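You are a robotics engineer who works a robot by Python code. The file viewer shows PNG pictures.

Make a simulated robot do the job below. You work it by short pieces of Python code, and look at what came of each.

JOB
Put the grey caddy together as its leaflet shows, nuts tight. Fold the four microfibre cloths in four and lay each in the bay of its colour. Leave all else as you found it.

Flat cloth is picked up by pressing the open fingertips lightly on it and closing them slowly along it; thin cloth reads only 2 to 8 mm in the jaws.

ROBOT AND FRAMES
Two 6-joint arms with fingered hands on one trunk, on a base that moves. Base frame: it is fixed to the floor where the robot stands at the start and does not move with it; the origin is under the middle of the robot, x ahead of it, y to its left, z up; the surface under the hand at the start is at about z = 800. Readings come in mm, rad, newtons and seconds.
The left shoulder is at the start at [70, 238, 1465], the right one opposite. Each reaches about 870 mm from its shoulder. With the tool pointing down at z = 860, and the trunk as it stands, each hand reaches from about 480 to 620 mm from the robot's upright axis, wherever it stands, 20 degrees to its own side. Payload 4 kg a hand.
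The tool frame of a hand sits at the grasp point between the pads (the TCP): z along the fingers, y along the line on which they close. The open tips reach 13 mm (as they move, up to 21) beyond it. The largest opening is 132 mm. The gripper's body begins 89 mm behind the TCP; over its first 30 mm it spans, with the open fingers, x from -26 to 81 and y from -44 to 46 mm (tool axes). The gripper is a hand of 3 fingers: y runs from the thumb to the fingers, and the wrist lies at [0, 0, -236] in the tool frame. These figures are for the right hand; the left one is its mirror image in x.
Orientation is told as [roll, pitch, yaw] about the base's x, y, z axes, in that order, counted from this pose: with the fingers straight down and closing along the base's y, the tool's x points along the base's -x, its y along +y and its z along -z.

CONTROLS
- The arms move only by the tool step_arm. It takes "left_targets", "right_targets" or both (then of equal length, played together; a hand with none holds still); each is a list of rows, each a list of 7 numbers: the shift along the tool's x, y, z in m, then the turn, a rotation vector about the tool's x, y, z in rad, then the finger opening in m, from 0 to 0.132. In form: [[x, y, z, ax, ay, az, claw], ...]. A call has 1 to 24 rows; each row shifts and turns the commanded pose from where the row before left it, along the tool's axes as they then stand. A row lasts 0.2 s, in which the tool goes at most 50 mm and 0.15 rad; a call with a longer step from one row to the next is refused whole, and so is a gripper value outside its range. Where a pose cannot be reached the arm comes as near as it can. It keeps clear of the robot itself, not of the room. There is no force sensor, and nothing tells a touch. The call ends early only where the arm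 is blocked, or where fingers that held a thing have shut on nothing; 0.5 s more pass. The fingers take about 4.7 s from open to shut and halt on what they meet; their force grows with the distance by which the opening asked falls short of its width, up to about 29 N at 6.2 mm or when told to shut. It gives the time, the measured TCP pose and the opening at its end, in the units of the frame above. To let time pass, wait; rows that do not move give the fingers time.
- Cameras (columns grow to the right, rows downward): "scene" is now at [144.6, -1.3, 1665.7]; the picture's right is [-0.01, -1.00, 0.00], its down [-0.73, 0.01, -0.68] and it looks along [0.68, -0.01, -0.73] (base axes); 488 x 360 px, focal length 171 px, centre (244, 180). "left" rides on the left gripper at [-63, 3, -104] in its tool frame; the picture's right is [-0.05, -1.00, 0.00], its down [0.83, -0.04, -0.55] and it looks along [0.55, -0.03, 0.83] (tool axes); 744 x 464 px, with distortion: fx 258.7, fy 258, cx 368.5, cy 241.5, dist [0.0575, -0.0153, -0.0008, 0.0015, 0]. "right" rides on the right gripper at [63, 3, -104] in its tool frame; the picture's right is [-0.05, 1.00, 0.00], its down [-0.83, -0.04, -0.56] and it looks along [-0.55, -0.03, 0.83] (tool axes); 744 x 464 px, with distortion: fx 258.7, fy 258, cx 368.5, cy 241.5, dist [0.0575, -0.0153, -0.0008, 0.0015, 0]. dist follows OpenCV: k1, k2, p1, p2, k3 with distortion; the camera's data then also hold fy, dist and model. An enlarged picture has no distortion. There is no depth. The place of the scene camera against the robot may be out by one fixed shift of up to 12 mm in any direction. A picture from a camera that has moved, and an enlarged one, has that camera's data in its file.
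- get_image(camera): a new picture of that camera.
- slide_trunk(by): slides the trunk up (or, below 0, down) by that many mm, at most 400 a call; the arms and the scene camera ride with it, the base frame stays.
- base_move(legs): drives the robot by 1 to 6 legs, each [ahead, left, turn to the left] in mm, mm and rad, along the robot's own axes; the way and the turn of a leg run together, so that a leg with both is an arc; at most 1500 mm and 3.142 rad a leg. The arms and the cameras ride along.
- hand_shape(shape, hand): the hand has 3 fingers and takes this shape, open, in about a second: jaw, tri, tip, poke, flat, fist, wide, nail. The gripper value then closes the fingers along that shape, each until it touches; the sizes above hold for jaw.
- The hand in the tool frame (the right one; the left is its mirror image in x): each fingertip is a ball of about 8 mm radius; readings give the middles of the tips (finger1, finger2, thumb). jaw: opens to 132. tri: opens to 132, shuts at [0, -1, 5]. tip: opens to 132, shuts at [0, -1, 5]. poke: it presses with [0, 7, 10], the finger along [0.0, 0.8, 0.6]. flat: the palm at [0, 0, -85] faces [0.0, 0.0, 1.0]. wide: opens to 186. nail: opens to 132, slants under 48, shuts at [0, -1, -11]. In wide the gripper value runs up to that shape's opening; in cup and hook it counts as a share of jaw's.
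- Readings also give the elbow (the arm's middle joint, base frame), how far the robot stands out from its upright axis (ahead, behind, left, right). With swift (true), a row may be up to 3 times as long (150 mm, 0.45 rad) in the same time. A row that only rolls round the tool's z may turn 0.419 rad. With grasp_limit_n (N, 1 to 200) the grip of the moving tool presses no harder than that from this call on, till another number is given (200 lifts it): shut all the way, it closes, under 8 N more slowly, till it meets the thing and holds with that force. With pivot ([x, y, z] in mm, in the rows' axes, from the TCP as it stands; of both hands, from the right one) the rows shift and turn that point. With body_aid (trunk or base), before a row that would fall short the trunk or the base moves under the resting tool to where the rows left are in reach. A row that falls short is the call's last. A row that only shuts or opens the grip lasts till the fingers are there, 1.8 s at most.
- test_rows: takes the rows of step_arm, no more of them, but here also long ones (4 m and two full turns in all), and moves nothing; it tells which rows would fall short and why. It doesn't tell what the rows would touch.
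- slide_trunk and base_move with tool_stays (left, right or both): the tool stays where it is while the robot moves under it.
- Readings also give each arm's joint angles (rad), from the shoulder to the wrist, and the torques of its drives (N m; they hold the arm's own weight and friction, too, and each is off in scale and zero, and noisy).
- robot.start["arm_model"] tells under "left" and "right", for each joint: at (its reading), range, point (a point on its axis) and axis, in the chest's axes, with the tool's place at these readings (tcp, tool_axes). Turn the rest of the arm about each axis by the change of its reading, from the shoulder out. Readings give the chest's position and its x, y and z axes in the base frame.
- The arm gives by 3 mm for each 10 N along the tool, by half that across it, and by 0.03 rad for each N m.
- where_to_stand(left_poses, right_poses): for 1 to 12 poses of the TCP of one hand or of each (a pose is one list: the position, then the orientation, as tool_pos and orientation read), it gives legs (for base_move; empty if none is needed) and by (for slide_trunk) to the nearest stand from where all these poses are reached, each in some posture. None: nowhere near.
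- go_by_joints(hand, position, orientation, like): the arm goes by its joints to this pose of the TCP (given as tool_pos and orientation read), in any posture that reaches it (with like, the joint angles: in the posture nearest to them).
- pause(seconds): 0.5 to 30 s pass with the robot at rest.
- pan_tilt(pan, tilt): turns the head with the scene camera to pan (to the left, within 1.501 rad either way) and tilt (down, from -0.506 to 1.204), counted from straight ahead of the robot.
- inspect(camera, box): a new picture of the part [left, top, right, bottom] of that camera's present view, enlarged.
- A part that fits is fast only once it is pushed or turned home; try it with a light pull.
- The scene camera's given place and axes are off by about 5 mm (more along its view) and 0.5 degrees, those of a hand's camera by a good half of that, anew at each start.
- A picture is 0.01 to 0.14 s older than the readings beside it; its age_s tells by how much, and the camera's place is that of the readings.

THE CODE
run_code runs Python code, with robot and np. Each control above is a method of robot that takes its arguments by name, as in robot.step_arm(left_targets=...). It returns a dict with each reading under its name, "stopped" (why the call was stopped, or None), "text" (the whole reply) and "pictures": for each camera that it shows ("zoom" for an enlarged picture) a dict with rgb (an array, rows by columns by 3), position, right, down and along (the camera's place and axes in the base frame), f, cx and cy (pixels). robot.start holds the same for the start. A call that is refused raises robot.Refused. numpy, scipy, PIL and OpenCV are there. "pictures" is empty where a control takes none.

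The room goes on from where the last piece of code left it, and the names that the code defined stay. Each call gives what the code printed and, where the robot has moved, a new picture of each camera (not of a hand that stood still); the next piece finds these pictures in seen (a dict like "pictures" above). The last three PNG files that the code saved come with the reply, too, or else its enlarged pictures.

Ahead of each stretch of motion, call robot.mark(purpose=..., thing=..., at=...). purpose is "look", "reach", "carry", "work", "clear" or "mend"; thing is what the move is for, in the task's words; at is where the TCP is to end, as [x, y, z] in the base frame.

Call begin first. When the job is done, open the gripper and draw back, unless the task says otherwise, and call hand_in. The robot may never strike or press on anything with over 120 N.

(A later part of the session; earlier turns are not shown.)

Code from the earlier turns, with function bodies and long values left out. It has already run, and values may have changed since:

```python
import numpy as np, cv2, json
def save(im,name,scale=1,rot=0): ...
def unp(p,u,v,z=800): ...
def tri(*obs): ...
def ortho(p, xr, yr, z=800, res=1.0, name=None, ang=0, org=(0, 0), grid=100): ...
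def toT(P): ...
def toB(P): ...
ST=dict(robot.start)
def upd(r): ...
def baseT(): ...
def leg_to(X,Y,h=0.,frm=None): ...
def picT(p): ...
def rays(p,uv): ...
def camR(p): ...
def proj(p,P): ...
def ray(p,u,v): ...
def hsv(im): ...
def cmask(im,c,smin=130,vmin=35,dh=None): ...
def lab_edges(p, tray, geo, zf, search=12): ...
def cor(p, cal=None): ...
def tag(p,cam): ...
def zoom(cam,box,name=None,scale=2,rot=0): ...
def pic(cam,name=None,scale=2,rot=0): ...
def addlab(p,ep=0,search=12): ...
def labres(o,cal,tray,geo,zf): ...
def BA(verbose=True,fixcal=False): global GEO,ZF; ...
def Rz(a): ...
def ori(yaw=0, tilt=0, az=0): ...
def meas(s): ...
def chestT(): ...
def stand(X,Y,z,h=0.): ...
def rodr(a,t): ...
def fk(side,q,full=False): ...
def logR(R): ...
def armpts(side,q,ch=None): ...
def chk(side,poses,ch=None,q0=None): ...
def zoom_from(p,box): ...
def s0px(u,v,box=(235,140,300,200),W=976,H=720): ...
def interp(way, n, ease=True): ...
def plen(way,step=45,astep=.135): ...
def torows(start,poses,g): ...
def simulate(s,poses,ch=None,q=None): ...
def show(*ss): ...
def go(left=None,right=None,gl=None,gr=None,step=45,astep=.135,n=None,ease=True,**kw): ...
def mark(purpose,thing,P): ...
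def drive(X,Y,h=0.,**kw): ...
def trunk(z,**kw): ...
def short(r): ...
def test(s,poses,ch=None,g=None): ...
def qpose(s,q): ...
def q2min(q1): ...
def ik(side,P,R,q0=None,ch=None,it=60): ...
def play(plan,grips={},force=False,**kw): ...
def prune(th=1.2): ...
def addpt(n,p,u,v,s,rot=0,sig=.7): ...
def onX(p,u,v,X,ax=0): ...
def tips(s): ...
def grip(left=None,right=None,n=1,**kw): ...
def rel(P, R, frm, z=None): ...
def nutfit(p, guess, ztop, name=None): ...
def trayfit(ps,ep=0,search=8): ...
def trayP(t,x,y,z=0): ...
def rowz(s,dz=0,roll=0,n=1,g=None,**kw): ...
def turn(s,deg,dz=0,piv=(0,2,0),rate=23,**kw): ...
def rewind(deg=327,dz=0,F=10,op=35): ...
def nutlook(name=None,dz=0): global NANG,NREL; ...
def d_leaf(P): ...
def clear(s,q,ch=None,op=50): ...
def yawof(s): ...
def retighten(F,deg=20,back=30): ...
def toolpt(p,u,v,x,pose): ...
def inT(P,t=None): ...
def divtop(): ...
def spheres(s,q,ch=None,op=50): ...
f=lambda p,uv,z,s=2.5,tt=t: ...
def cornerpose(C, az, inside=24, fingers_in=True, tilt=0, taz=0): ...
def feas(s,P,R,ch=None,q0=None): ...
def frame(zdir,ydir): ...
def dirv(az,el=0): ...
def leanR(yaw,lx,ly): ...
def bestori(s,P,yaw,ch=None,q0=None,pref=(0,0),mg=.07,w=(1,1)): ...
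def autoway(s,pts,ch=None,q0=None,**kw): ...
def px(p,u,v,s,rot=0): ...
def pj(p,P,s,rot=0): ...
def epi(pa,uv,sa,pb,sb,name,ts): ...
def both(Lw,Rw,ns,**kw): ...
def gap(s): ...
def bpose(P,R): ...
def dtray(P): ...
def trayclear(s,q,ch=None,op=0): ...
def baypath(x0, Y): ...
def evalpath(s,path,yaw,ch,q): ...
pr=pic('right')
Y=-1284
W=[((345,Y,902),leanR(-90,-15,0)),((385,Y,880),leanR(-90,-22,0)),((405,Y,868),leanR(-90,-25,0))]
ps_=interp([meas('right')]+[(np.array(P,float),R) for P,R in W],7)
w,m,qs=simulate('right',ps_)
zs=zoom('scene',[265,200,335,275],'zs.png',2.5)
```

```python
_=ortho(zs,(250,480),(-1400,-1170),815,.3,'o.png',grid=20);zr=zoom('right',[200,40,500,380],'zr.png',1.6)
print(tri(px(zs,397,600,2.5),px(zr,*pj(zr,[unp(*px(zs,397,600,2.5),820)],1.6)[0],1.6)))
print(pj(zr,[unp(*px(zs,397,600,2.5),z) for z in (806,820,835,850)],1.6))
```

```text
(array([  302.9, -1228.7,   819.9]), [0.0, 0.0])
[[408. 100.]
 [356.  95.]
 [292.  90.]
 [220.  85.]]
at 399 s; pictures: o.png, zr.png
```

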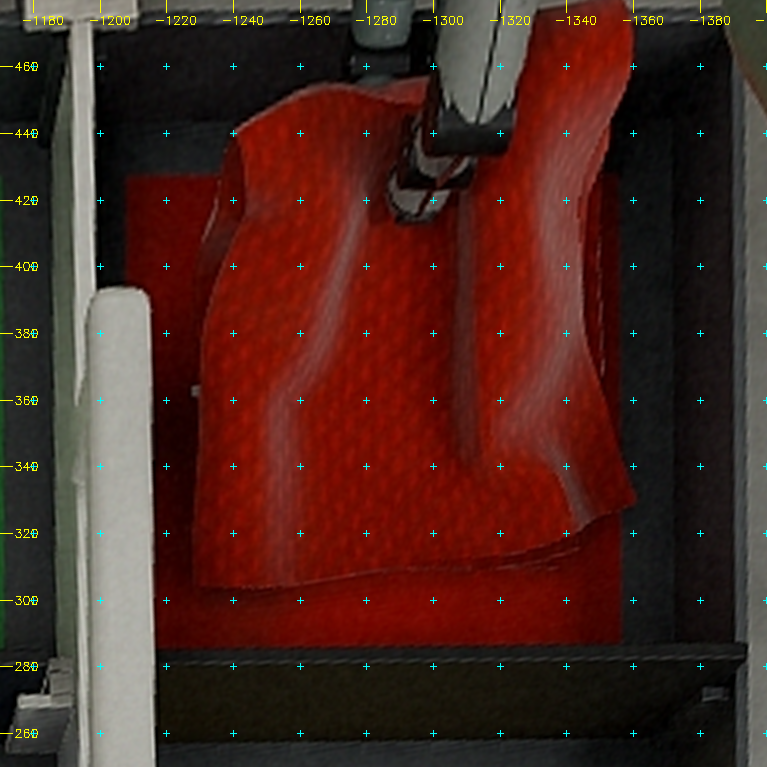

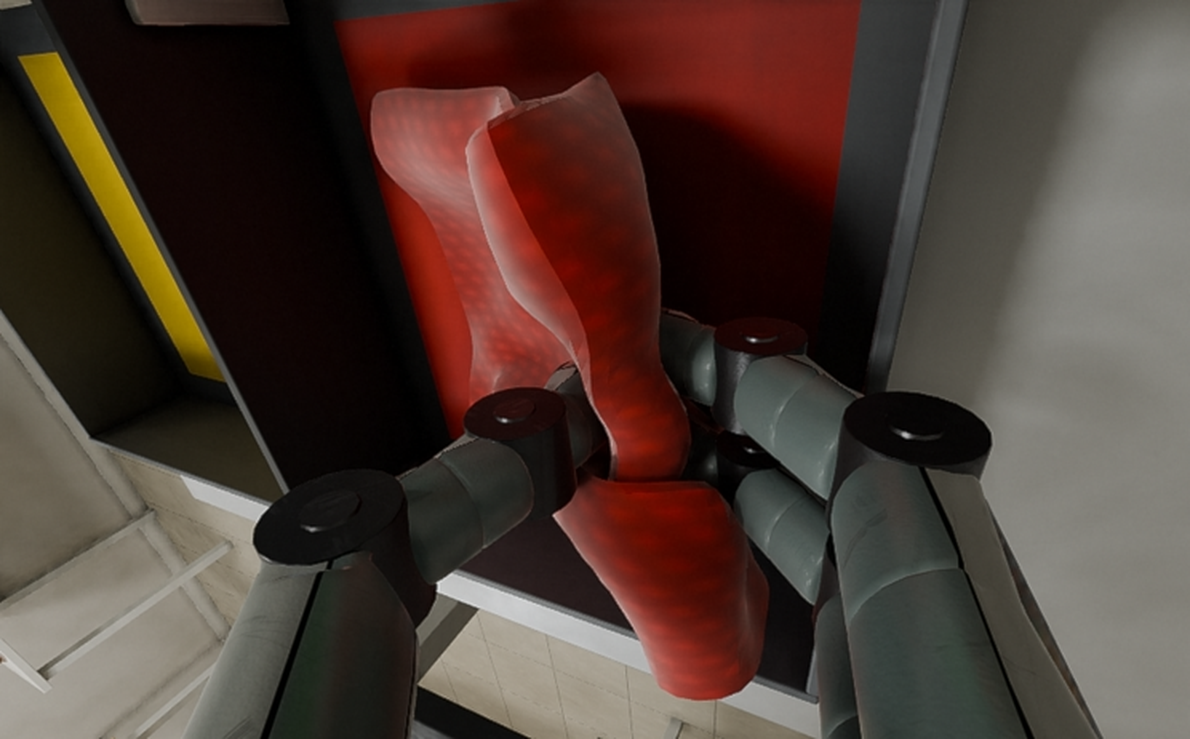

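```python
Y=-1281
E=(np.array([378,Y,845.]),leanR(-90,-27,0))
m,q=feas('right',*E,None,ST['right_joint angles']);print(m,trayclear('right',q,None,0),trayclear('right',q,None,24))
mark('carry','red cloth',E[0])
r=go(right=[E],n=4)
zs=zoom('scene',[265,200,335,275],'zs0.png',2.5)
mark('clear','red cloth',(385,Y,935))
grip(right=24)
r=go(right=[((386,Y,875),leanR(-90,-22,0)),((385,Y,935),leanR(-90,-8,0))],n=5)
show()
zs=zoom('scene',[265,200,335,275],'zs.png',2.5);_=ortho(zs,(250,480),(-1400,-1170),815,.3,'o.png',grid=20)
```

```text
0.29379497287036904 (10, 'farwall', 'finger') (5, 'farwall', 'finger')
left [ 196.6 -819.6  994.4] rpy [   2.    11.9 -159.7] grip 44.3 q [-0.17, 0.08, 2.28, 0.08, -1.9, -1.34]
right [  384.8 -1280.7   935.4] rpy [ -8.3   0.  -90.1] grip 24.1 q [0.35, 0.02, 1.48, 0.04, -1.97, 0.18]
at 403 s; pictures: scene, right, zs0.png, zs.png, o.png
```

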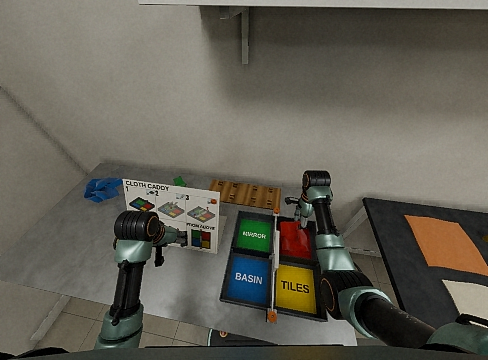

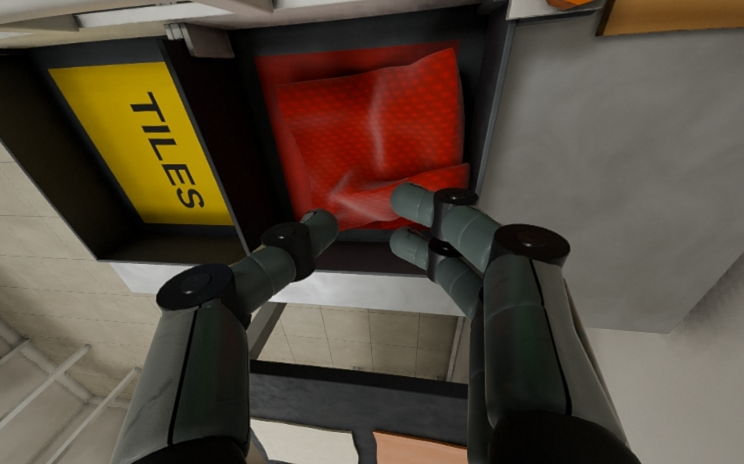

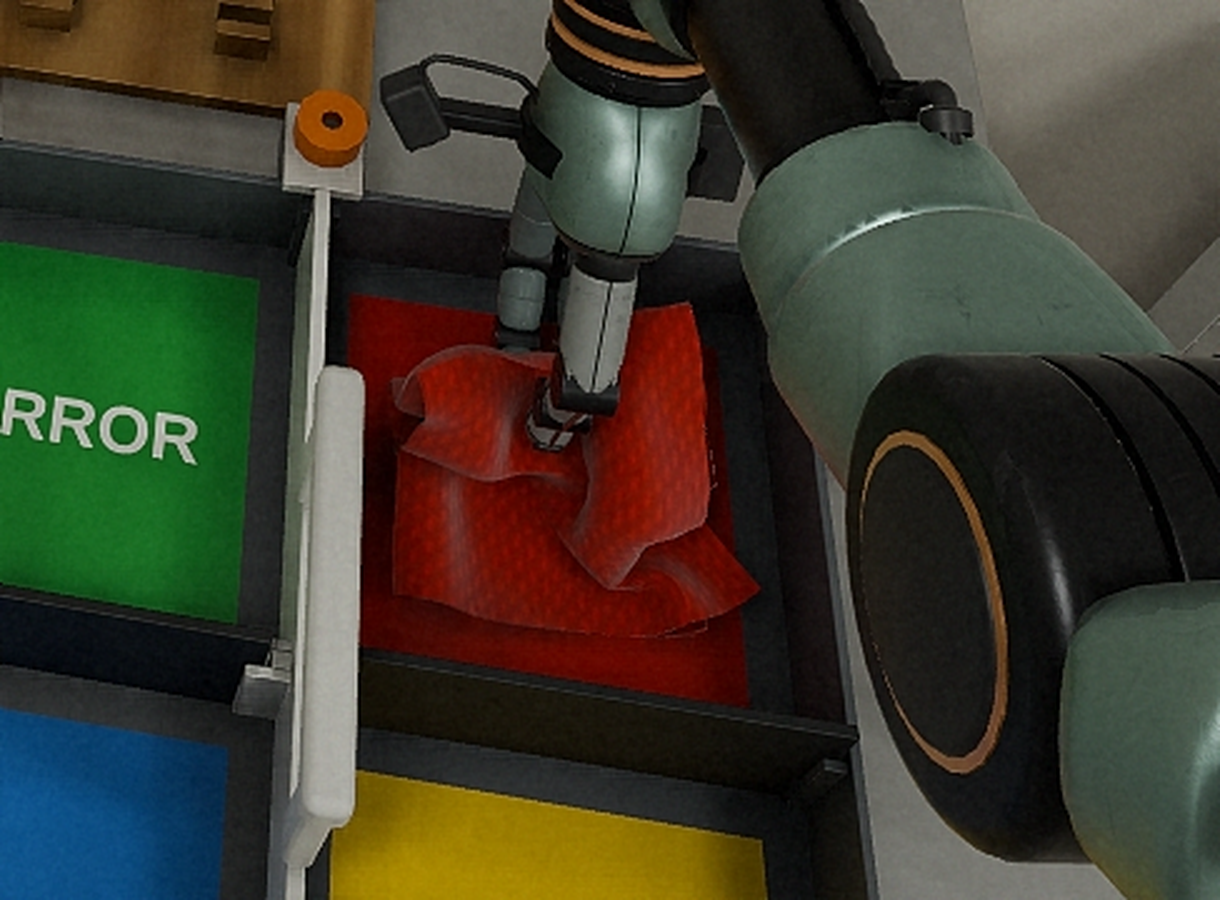

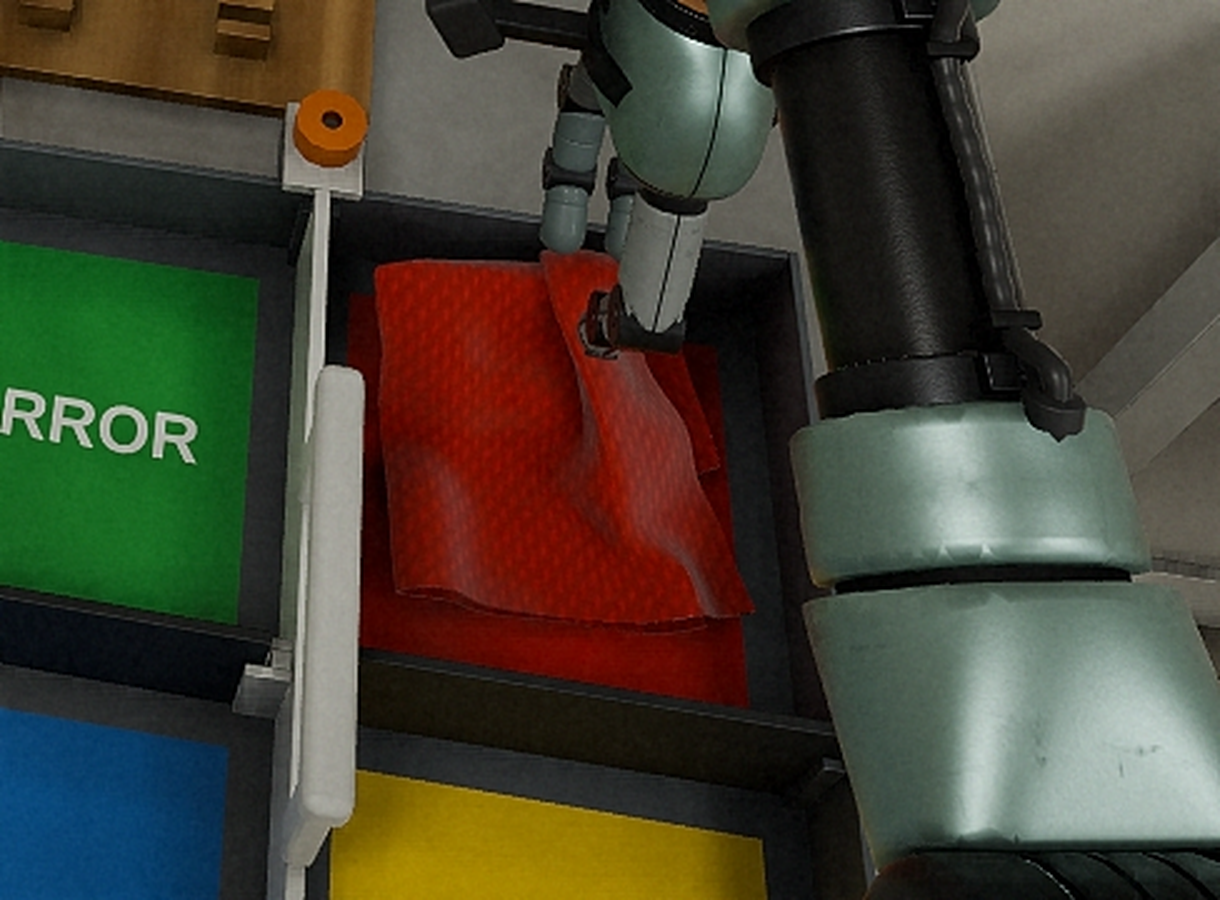

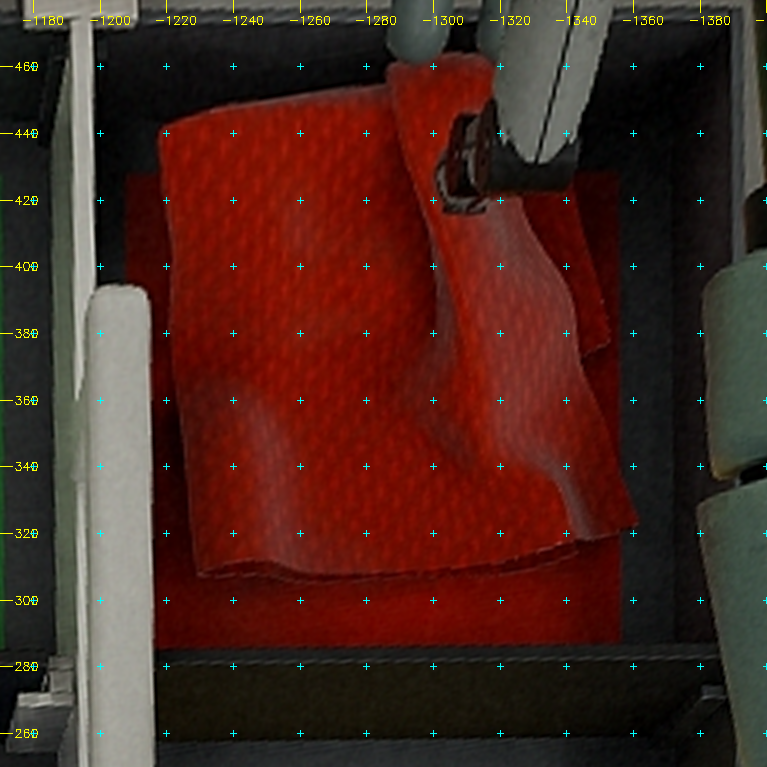

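```python
zr=zoom('right',[250,30,500,260],'zr.png',1.6);zs=zoom('scene',[295,218,317,256],'zs.png',2.5,rot=1)
im=np.clip(zs['rgb'].astype(float)*1.8,0,255).astype(np.uint8);save(im,'zs.png',2.5)
```

```text
at 403 s; pictures: zr.png, zs.png
```

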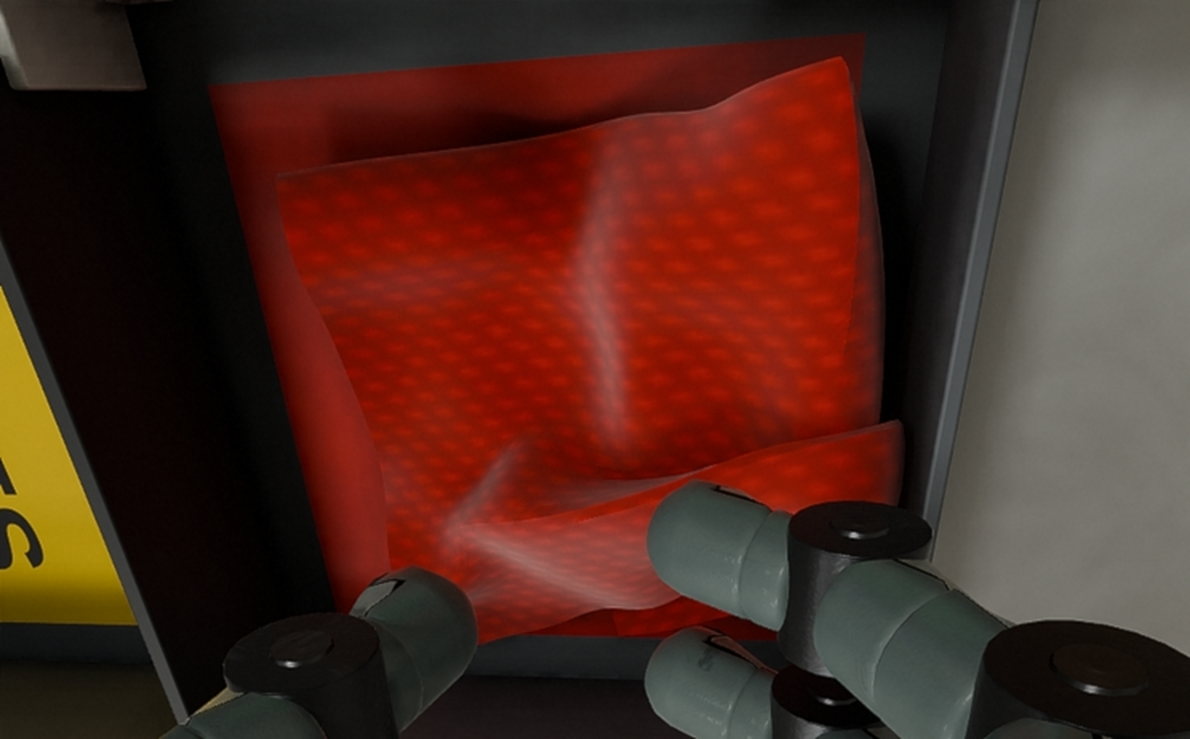

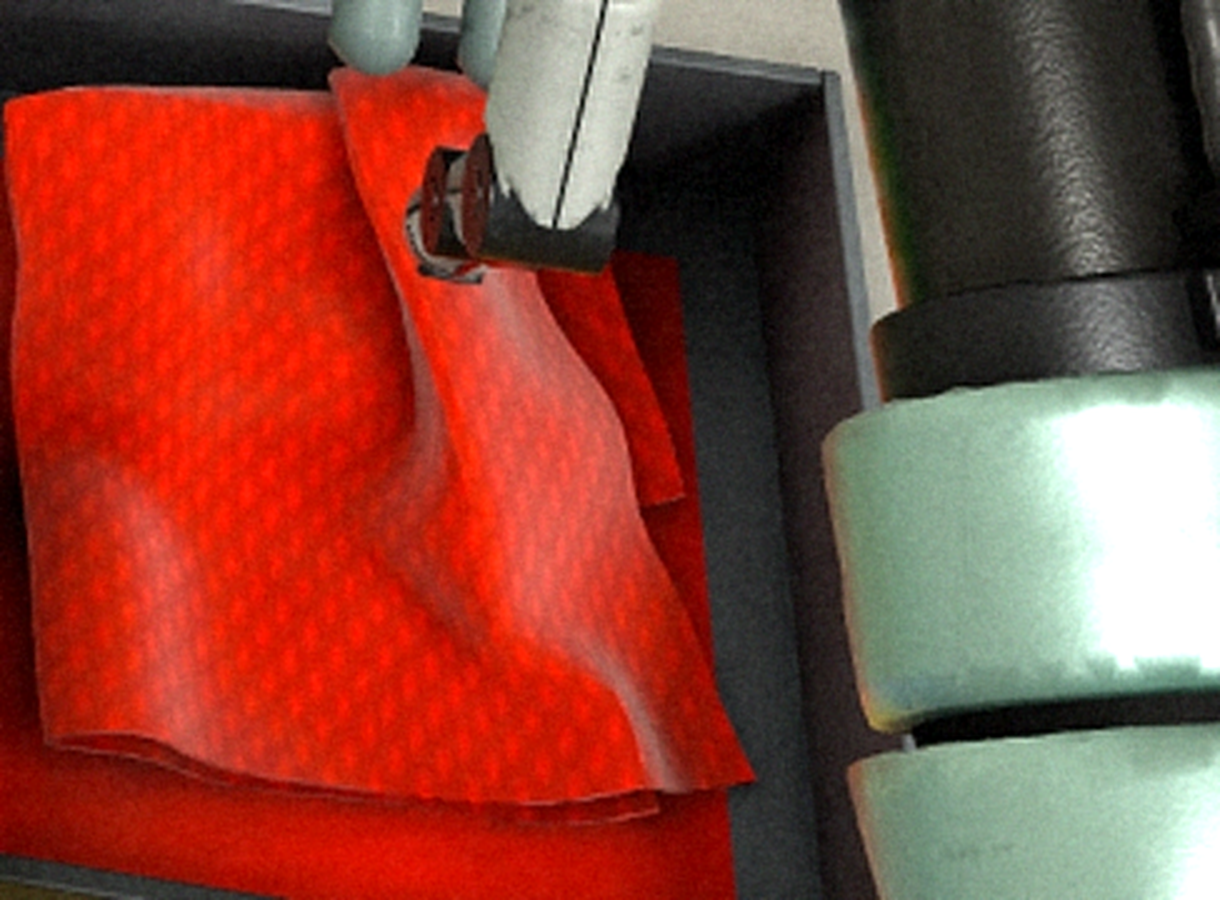

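```python
for n,a,b in [('near-left',(278,177),(46,740)),('far-left',(843,58),(6,102)),('pleat far',(900,422),(331,72)),('low corner',(617,634),(682,497))]:
    print(n,tri(px(zr,*a,1.6),px(zs,*b,2.5)))
def heightmap(pa,pb,xr,yr,zr_,res=.5,win=25,step=1.5,name=None,ch=0):
    zs_=np.arange(zr_[0],zr_[1],step);sc=[]
    def prep(im):
        g=np.log(im[...,ch].astype(np.float32)+8);return cv2.GaussianBlur(g,(0,0),1.0/res*.6)-cv2.GaussianBlur(g,(0,0),4/res)
    for z in zs_:
        a=prep(ortho(pa,xr,yr,z,res,grid=0));b=prep(ortho(pb,xr,yr,z,res,grid=0));f=lambda x:cv2.GaussianBlur(x,(0,0),win/res/3)
        sc.append(f(a*b)/np.sqrt(f(a*a)*f(b*b)+1e-9))
    sc=np.array(sc);return zs_[sc.argmax(0)],sc.max(0)
H,S=heightmap(zr,zs,(295,455),(-1365,-1205),(802,866),.5,24)
for i in range(20,320,24): print(int(455-i*.5),' '.join('%3d'%(H[i,j]-804.5) if S[i,j]>.35 else '  .' for j in range(20,320,20)))
```

```text
near-left (array([  305. , -1228.4,   822.4]), [0.2, 0.2])
far-left (array([  425.3, -1214.1,   843.2]), [0.1, 0.1])
pleat far (array([  445.5, -1280.5,   839.5]), [0.1, 0.1])
low corner (array([  378.2, -1353.3,   812.6]), [0.1, 0.1])
445   .   .  33  33  33  33  35  35   .   .   .   .   .   .   .
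433  39  39  38  35  33  33  35  35   .   .   .   2   2   .   .
421  39  39  38  36  35  35  35  45  45   .   .   2   2   .   .
409  51   .  39  36  35  30  29  47  47   .   .   .   .   .   .
397  54  -2  -2  32  12  29  27  27   .   .   .   .  12   .   .
385  54  56  -2  11  12  11  27  54  54  26   .   .  11   6   0
373  56  57   .   .  11   9  23  56  54  24  24   9   8   5   2
361  59  59   2  11   9   8   8  11  47  35  23  44   6   2   0
349  60  60   5   .   9   8   8  11  12  23  20  42  42   3   2
337  60   .   .  18   .   8   8   9  12  12  15   .   .   5   2
325   .   .   .  20   .   8   8   8  20  11   .   .   .   .   .
313   .   .   .  33  32  30  30  32  32  33  35   .   .   .  33
301   .   .  33  33  32  32  32  32  32  33  35   .   .   .   9
at 403 s; pictures: none, as the robot has not moved
```

```python
ch=chestT();Y=-1287
seq=[((334,Y,880),-180,(0,0)),((334,Y,818),-180,(0,0)),((345,Y,900),-180,(0,0)),((400,Y,1010),-150,(10,0)),((450,Y,1105),-90,(20,0)),((510,Y,1125),0,(28,0)),((505,Y,1065),0,(25,0)),((400,Y,1030),0,(15,0)),((310,Y,975),0,(10,0)),((262,Y,915),0,(5,0)),((340,Y,905),0,(0,0)),((405,Y,822),0,(0,0))]
q=ST['right_joint angles']
for P,yaw,l in seq:
    try:
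        R,l2,q=bestori('right',P,yaw,None,q,pref=l,mg=.04);print(P,yaw,l,np.round(l2),trayclear('right',q,None,64 if P[2]<890 else 0),clear('right',q))
    except Exception as e: print(P,e)
```

```text
(334, -1287, 880) -180 (0, 0) [0. 0.] (23, 'handle', 'finger') leaflet 280 (finger) wall 278 (cam)
(334, -1287, 818) -180 (0, 0) [0. 0.] (23, 'handle', 'finger') leaflet 283 (finger) wall 278 (cam)
(345, -1287, 900) -180 (0, 0) [0. 0.] (39, 'handle', 'finger') leaflet 280 (finger) wall 267 (cam)
(400, -1287, 1010) -150 (10, 0) [10.  0.] (108, 'handle', 'finger') leaflet 286 (finger) wall 240 (cam)
(450, -1287, 1105) -90 (20, 0) [25.  0.] (179, 'handle', 'fore285') leaflet 286 (cam) wall 209 (finger)
(510, -1287, 1125) 0 (28, 0) [28.  0.] (188, 'handle', 'upper') leaflet 305 (finger) wall 169 (finger)
(505, -1287, 1065) 0 (25, 0) [25.  0.] (182, 'handle', 'fore285') leaflet 293 (finger) wall 174 (finger)
(400, -1287, 1030) 0 (15, 0) [15.  0.] (117, 'handle', 'finger') leaflet 279 (finger) wall 279 (finger)
(310, -1287, 975) 0 (10, 0) [10.  0.] (71, 'handle', 'finger') leaflet 282 (finger) wall 369 (finger)
(262, -1287, 915) 0 (5, 0) [5. 0.] (34, 'divider', 'finger') leaflet 284 (finger) wall 411 (wrist)
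(340, -1287, 905) 0 (0, 0) [0. 0.] (39, 'handle', 'finger') leaflet 279 (finger) wall 315 (fore0)
(405, -1287, 822) 0 (0, 0) [0. 0.] (24, 'farwall', 'finger') leaflet 296 (finger) wall 250 (fore0)
at 403 s; pictures: none, as the robot has not moved
```

```python
def pinch(s,G,R,n=3,f=20):
    go(**{s:[(G,R)]},n=n);z0=meas(s)[0][2]
    for k in range(4):
        grip(**{s:0},grasp_limit_n=7)
        if gap(s)[2]<27: break
    grip(**{s:0},grasp_limit_n=f);print(s,'pressed to',round(z0,1),'gap',gap(s))
G=np.array([335,-1287,818.]);RG=ori(-180)
mark('mend','red cloth',G)
r=go(right=[((350,-1287,900),ori(-150)),(G+[0,0,40],RG)],gr=64,astep=.15)
pr=pic('right');_=ortho(pr,(250,480),(-1400,-1170),815,.3,'o.png',grid=20);print(tips('right').round())
```

```text
[[  347. -1326.   851.]
 [  324. -1327.   852.]
 [  336. -1245.   854.]]
at 406 s; pictures: scene, right, o.png
```

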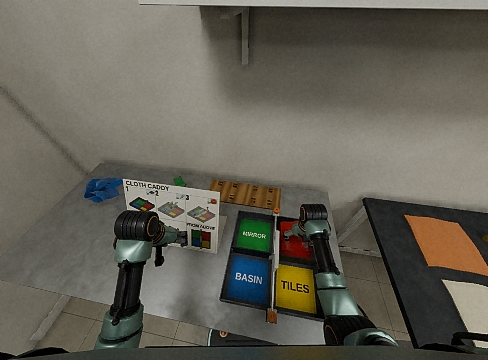

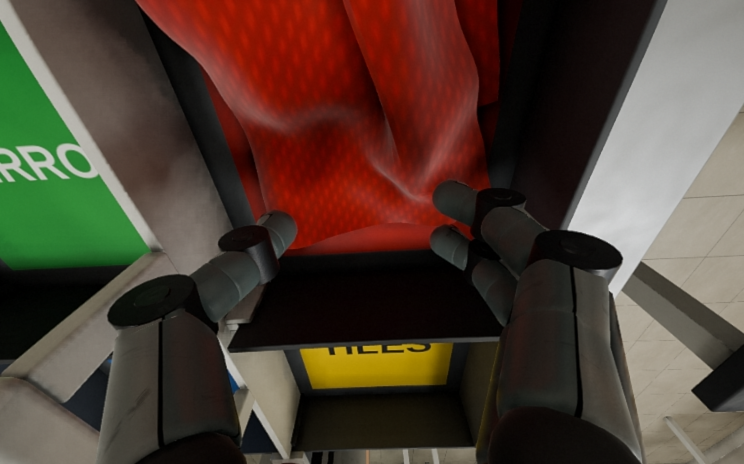

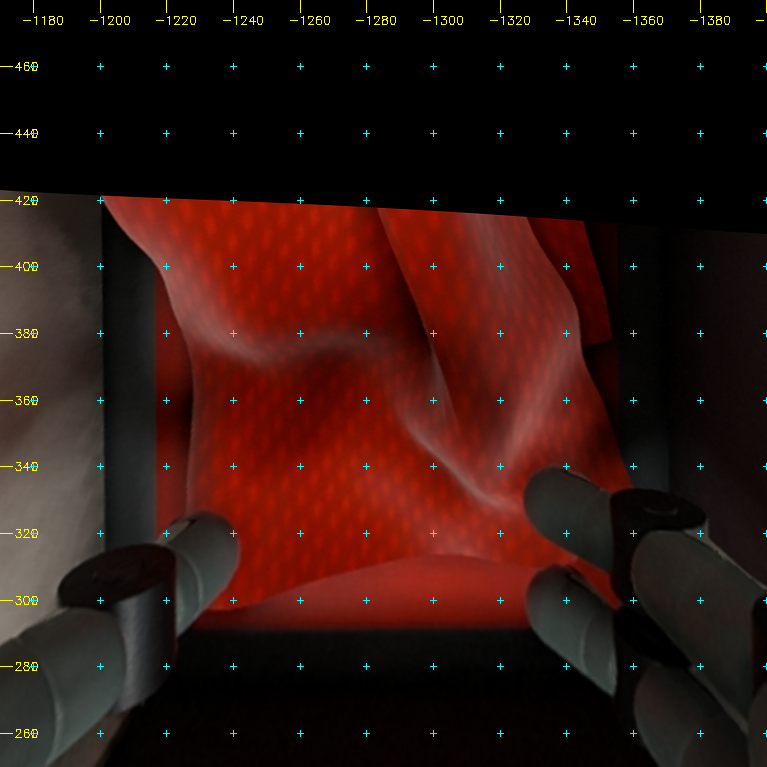

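```python
G=np.array([337,-1286,817.5])
pinch('right',G,RG)
zr=zoom('right',[170,0,570,330],'zr0.png',1.4)
r=go(right=[(G+[4,0,25],RG),(G+[18,0,62],RG)],n=4)
show();print(gap('right'))
zs=zoom('scene',[270,210,330,270],'zs.png',2.5)
```

```text
right pressed to 820.9 gap [23.2 24.7 20.3]
left [ 196.5 -819.4  994.5] rpy [   2.    11.9 -159.7] grip 44.3 q [-0.17, 0.08, 2.28, 0.08, -1.9, -1.34]
right [  354.2 -1284.9   878.2] rpy [  -0.2   -0.1 -179.9] grip 12.0 q [0.13, 0.0, 1.6, 0.0, -1.72, 1.74]
[24.  24.6 20.6]
at 414 s; pictures: scene, right, zr0.png, zs.png
```

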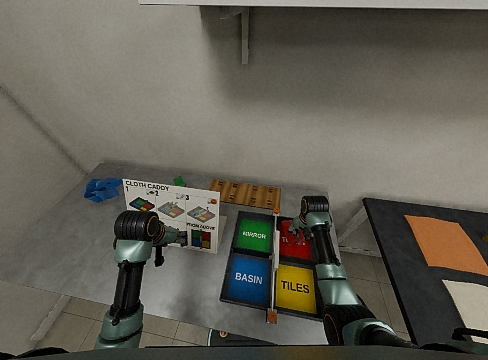

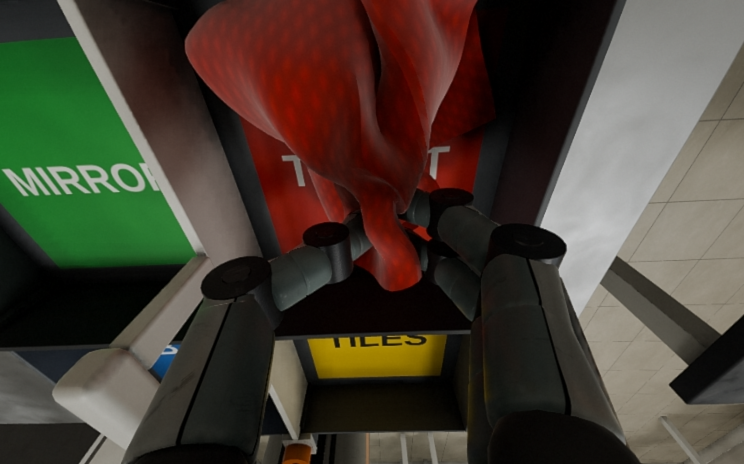

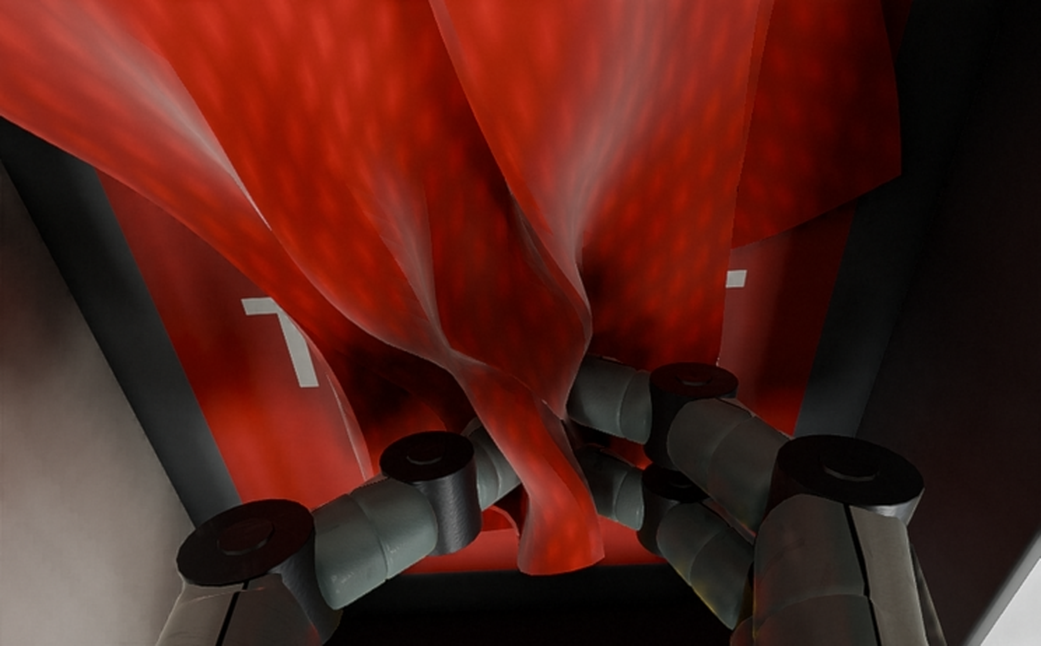

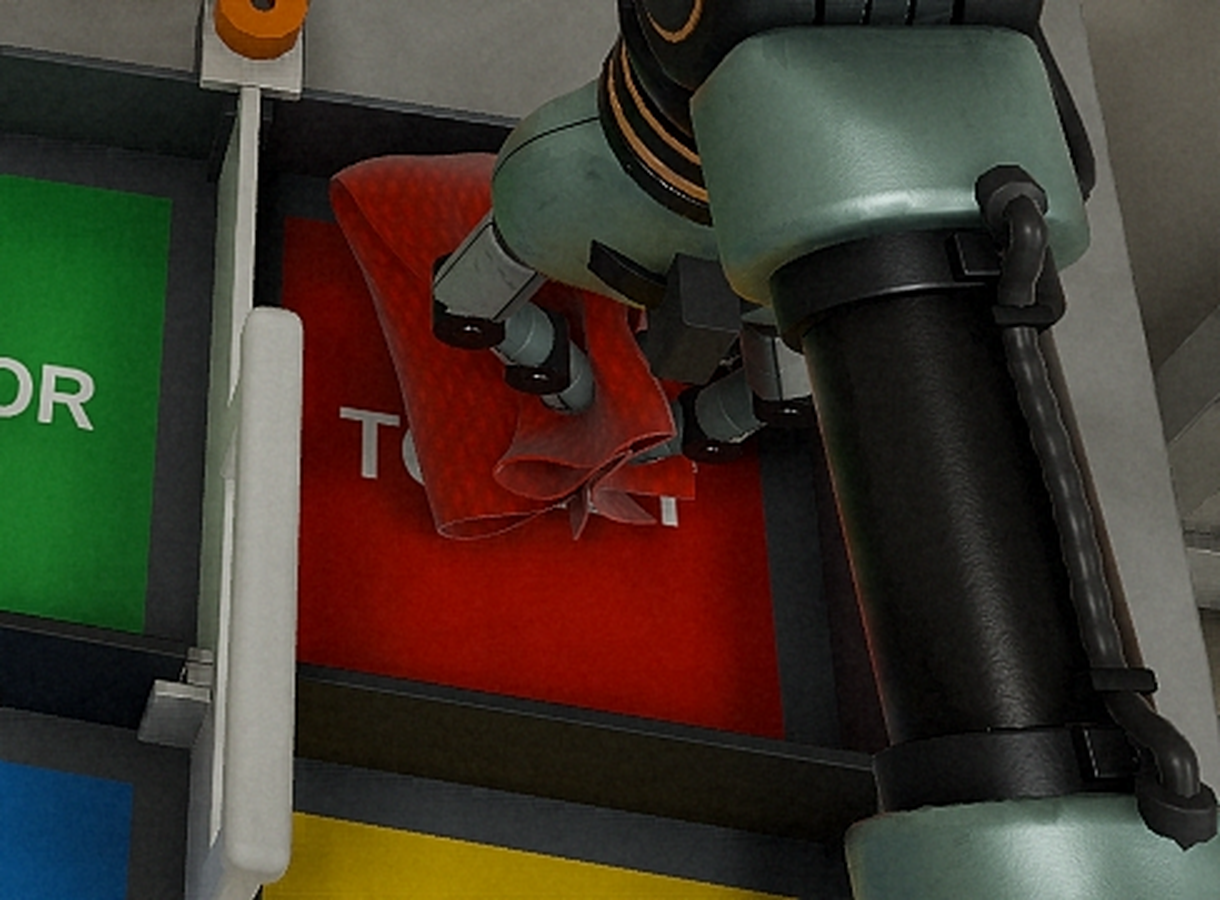

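```python
zs=zoom('scene',[282,228,308,252],'zs.png',2.5);im=np.clip(zs['rgb'].astype(float)*1.7,0,255).astype(np.uint8);save(im,'zs.png',2.5)
zr=zoom('right',[170,0,570,330],'zr.png',1.6);im=np.clip(zr['rgb'].astype(float)*1.4,0,255).astype(np.uint8);save(im,'zr.png',1.6)
print(ST['right_fingertips'])
```

```text
[[11.8, 18.2, 4.5], [-11.9, 19.3, 4.0], [-0.3, -1.9, -0.5]]
at 414 s; pictures: zs.png, zr.png
```

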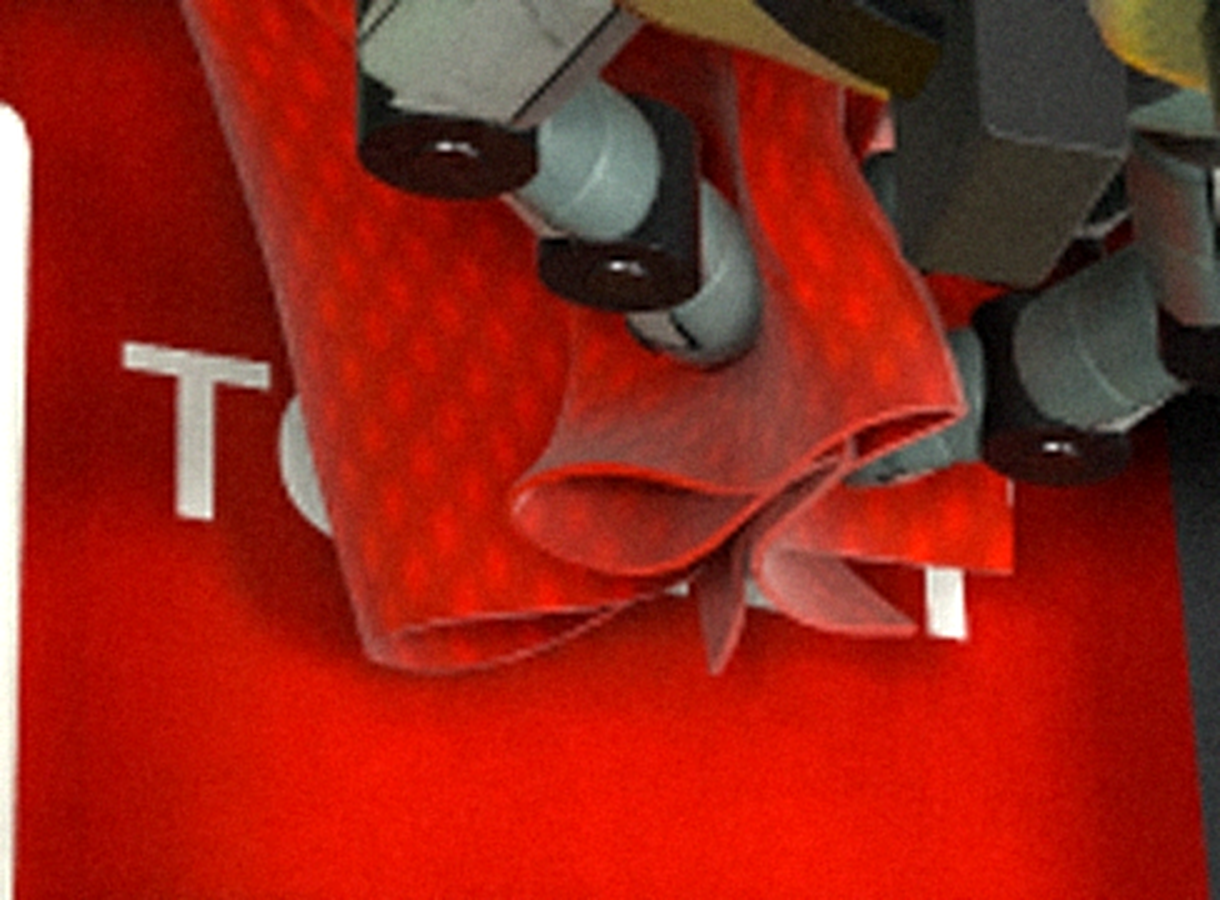

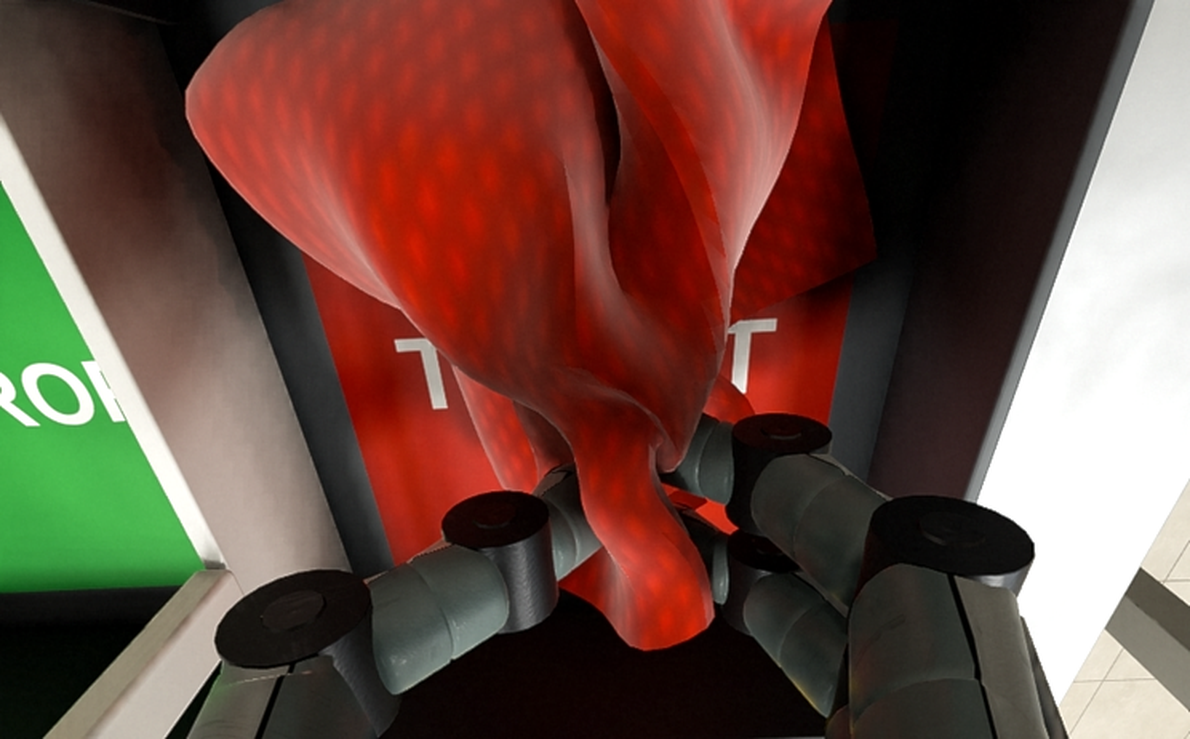

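```python
print(unp(*px(zs,375,660,2.5),812).round(),unp(*px(zs,718,670,2.5),812).round())
mark('mend','red cloth',(395,-1286,975))
r=go(right=[((378,-1286,925),RG),((398,-1286,980),leanR(-180,3,0))],n=5)
show();print(gap('right'))
zs=zoom('scene',[265,195,335,270],'zs.png',2.5)
```

```text
[  330. -1259.   812.] [  336. -1300.   812.]
left [ 196.4 -819.5  994.5] rpy [   2.    11.9 -159.7] grip 44.3 q [-0.17, 0.08, 2.28, 0.08, -1.9, -1.34]
right [  398.2 -1286.7   980.1] rpy [  -0.2    2.9 -179.9] grip 12.0 q [0.28, 0.02, 1.72, 0.02, -1.96, 1.75]
[24.  24.6 20.6]
at 416 s; pictures: scene, right, zs.png
```

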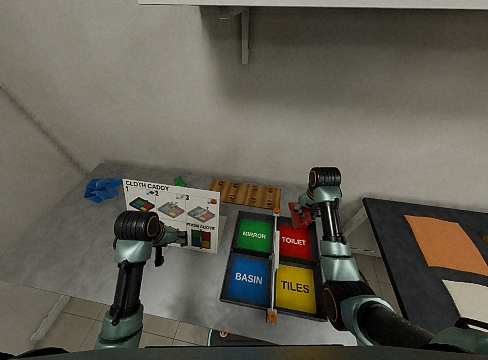

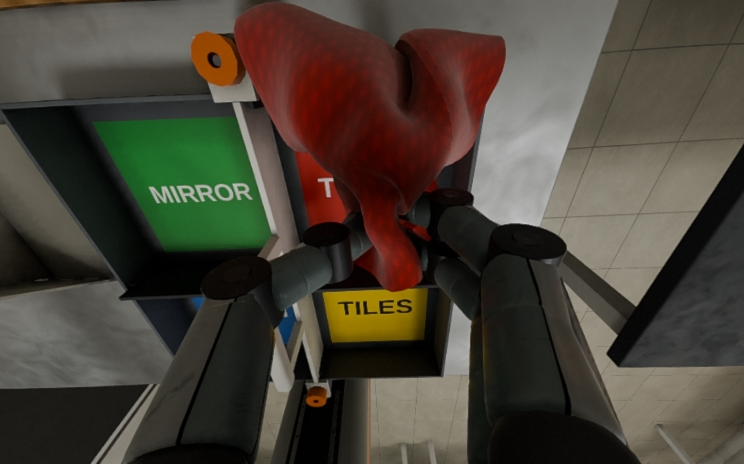

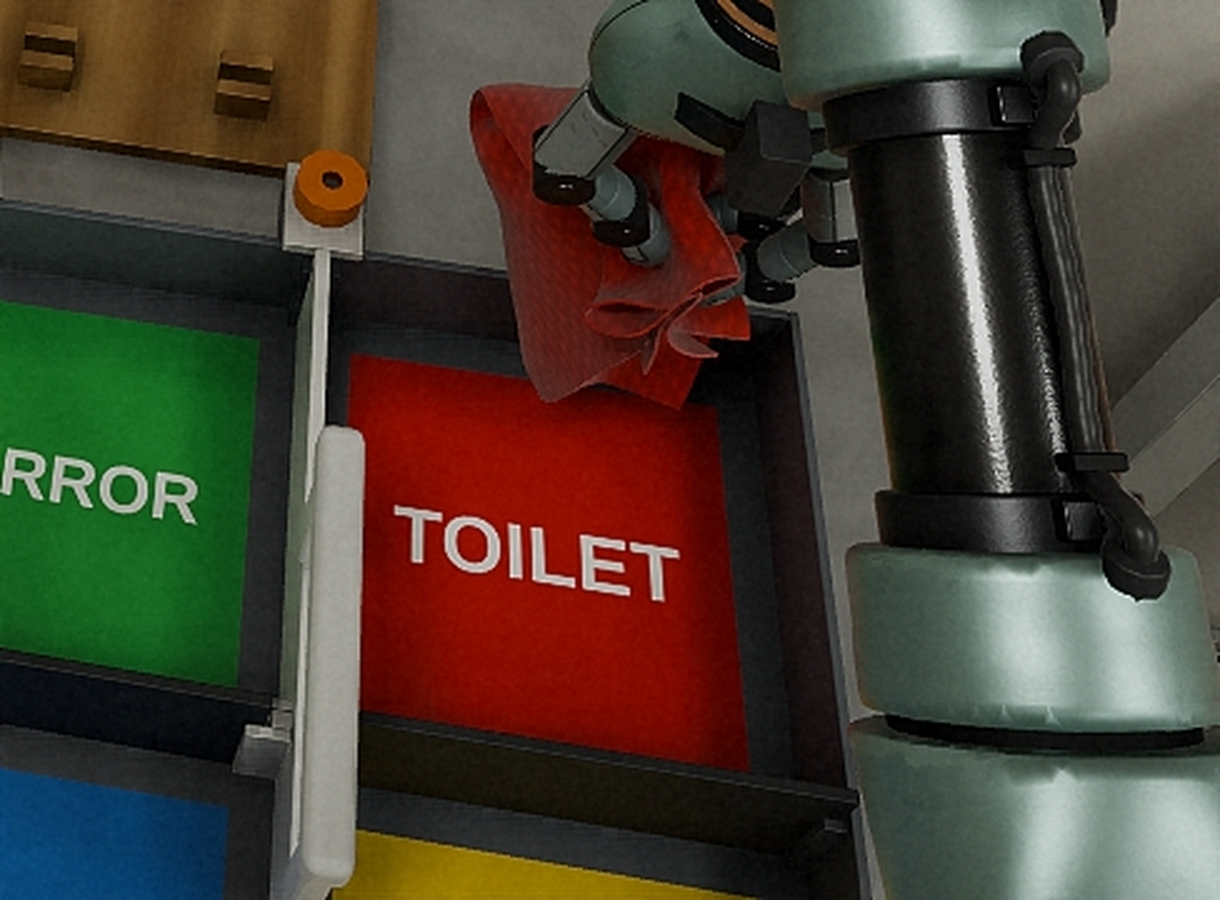

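```python
pr=pic('right');zs=zoom('scene',[284,198,318,232],'zs.png',2.5);im=np.clip(zs['rgb'].astype(float)*1.7,0,255).astype(np.uint8);save(im,'zs.png',2.5)
zr=zoom('right',[200,0,540,310],'zr.png',1.6);im=np.clip(zr['rgb'].astype(float)*1.4,0,255).astype(np.uint8);save(im,'zr.png',1.6)
pl=pic('left','l.png',1.5,rot=2);print(pj(pl,[(420,-1286,920)],1))
```

```text
[[-92. 186.]]
at 416 s; pictures: zs.png, zr.png, l.png
```

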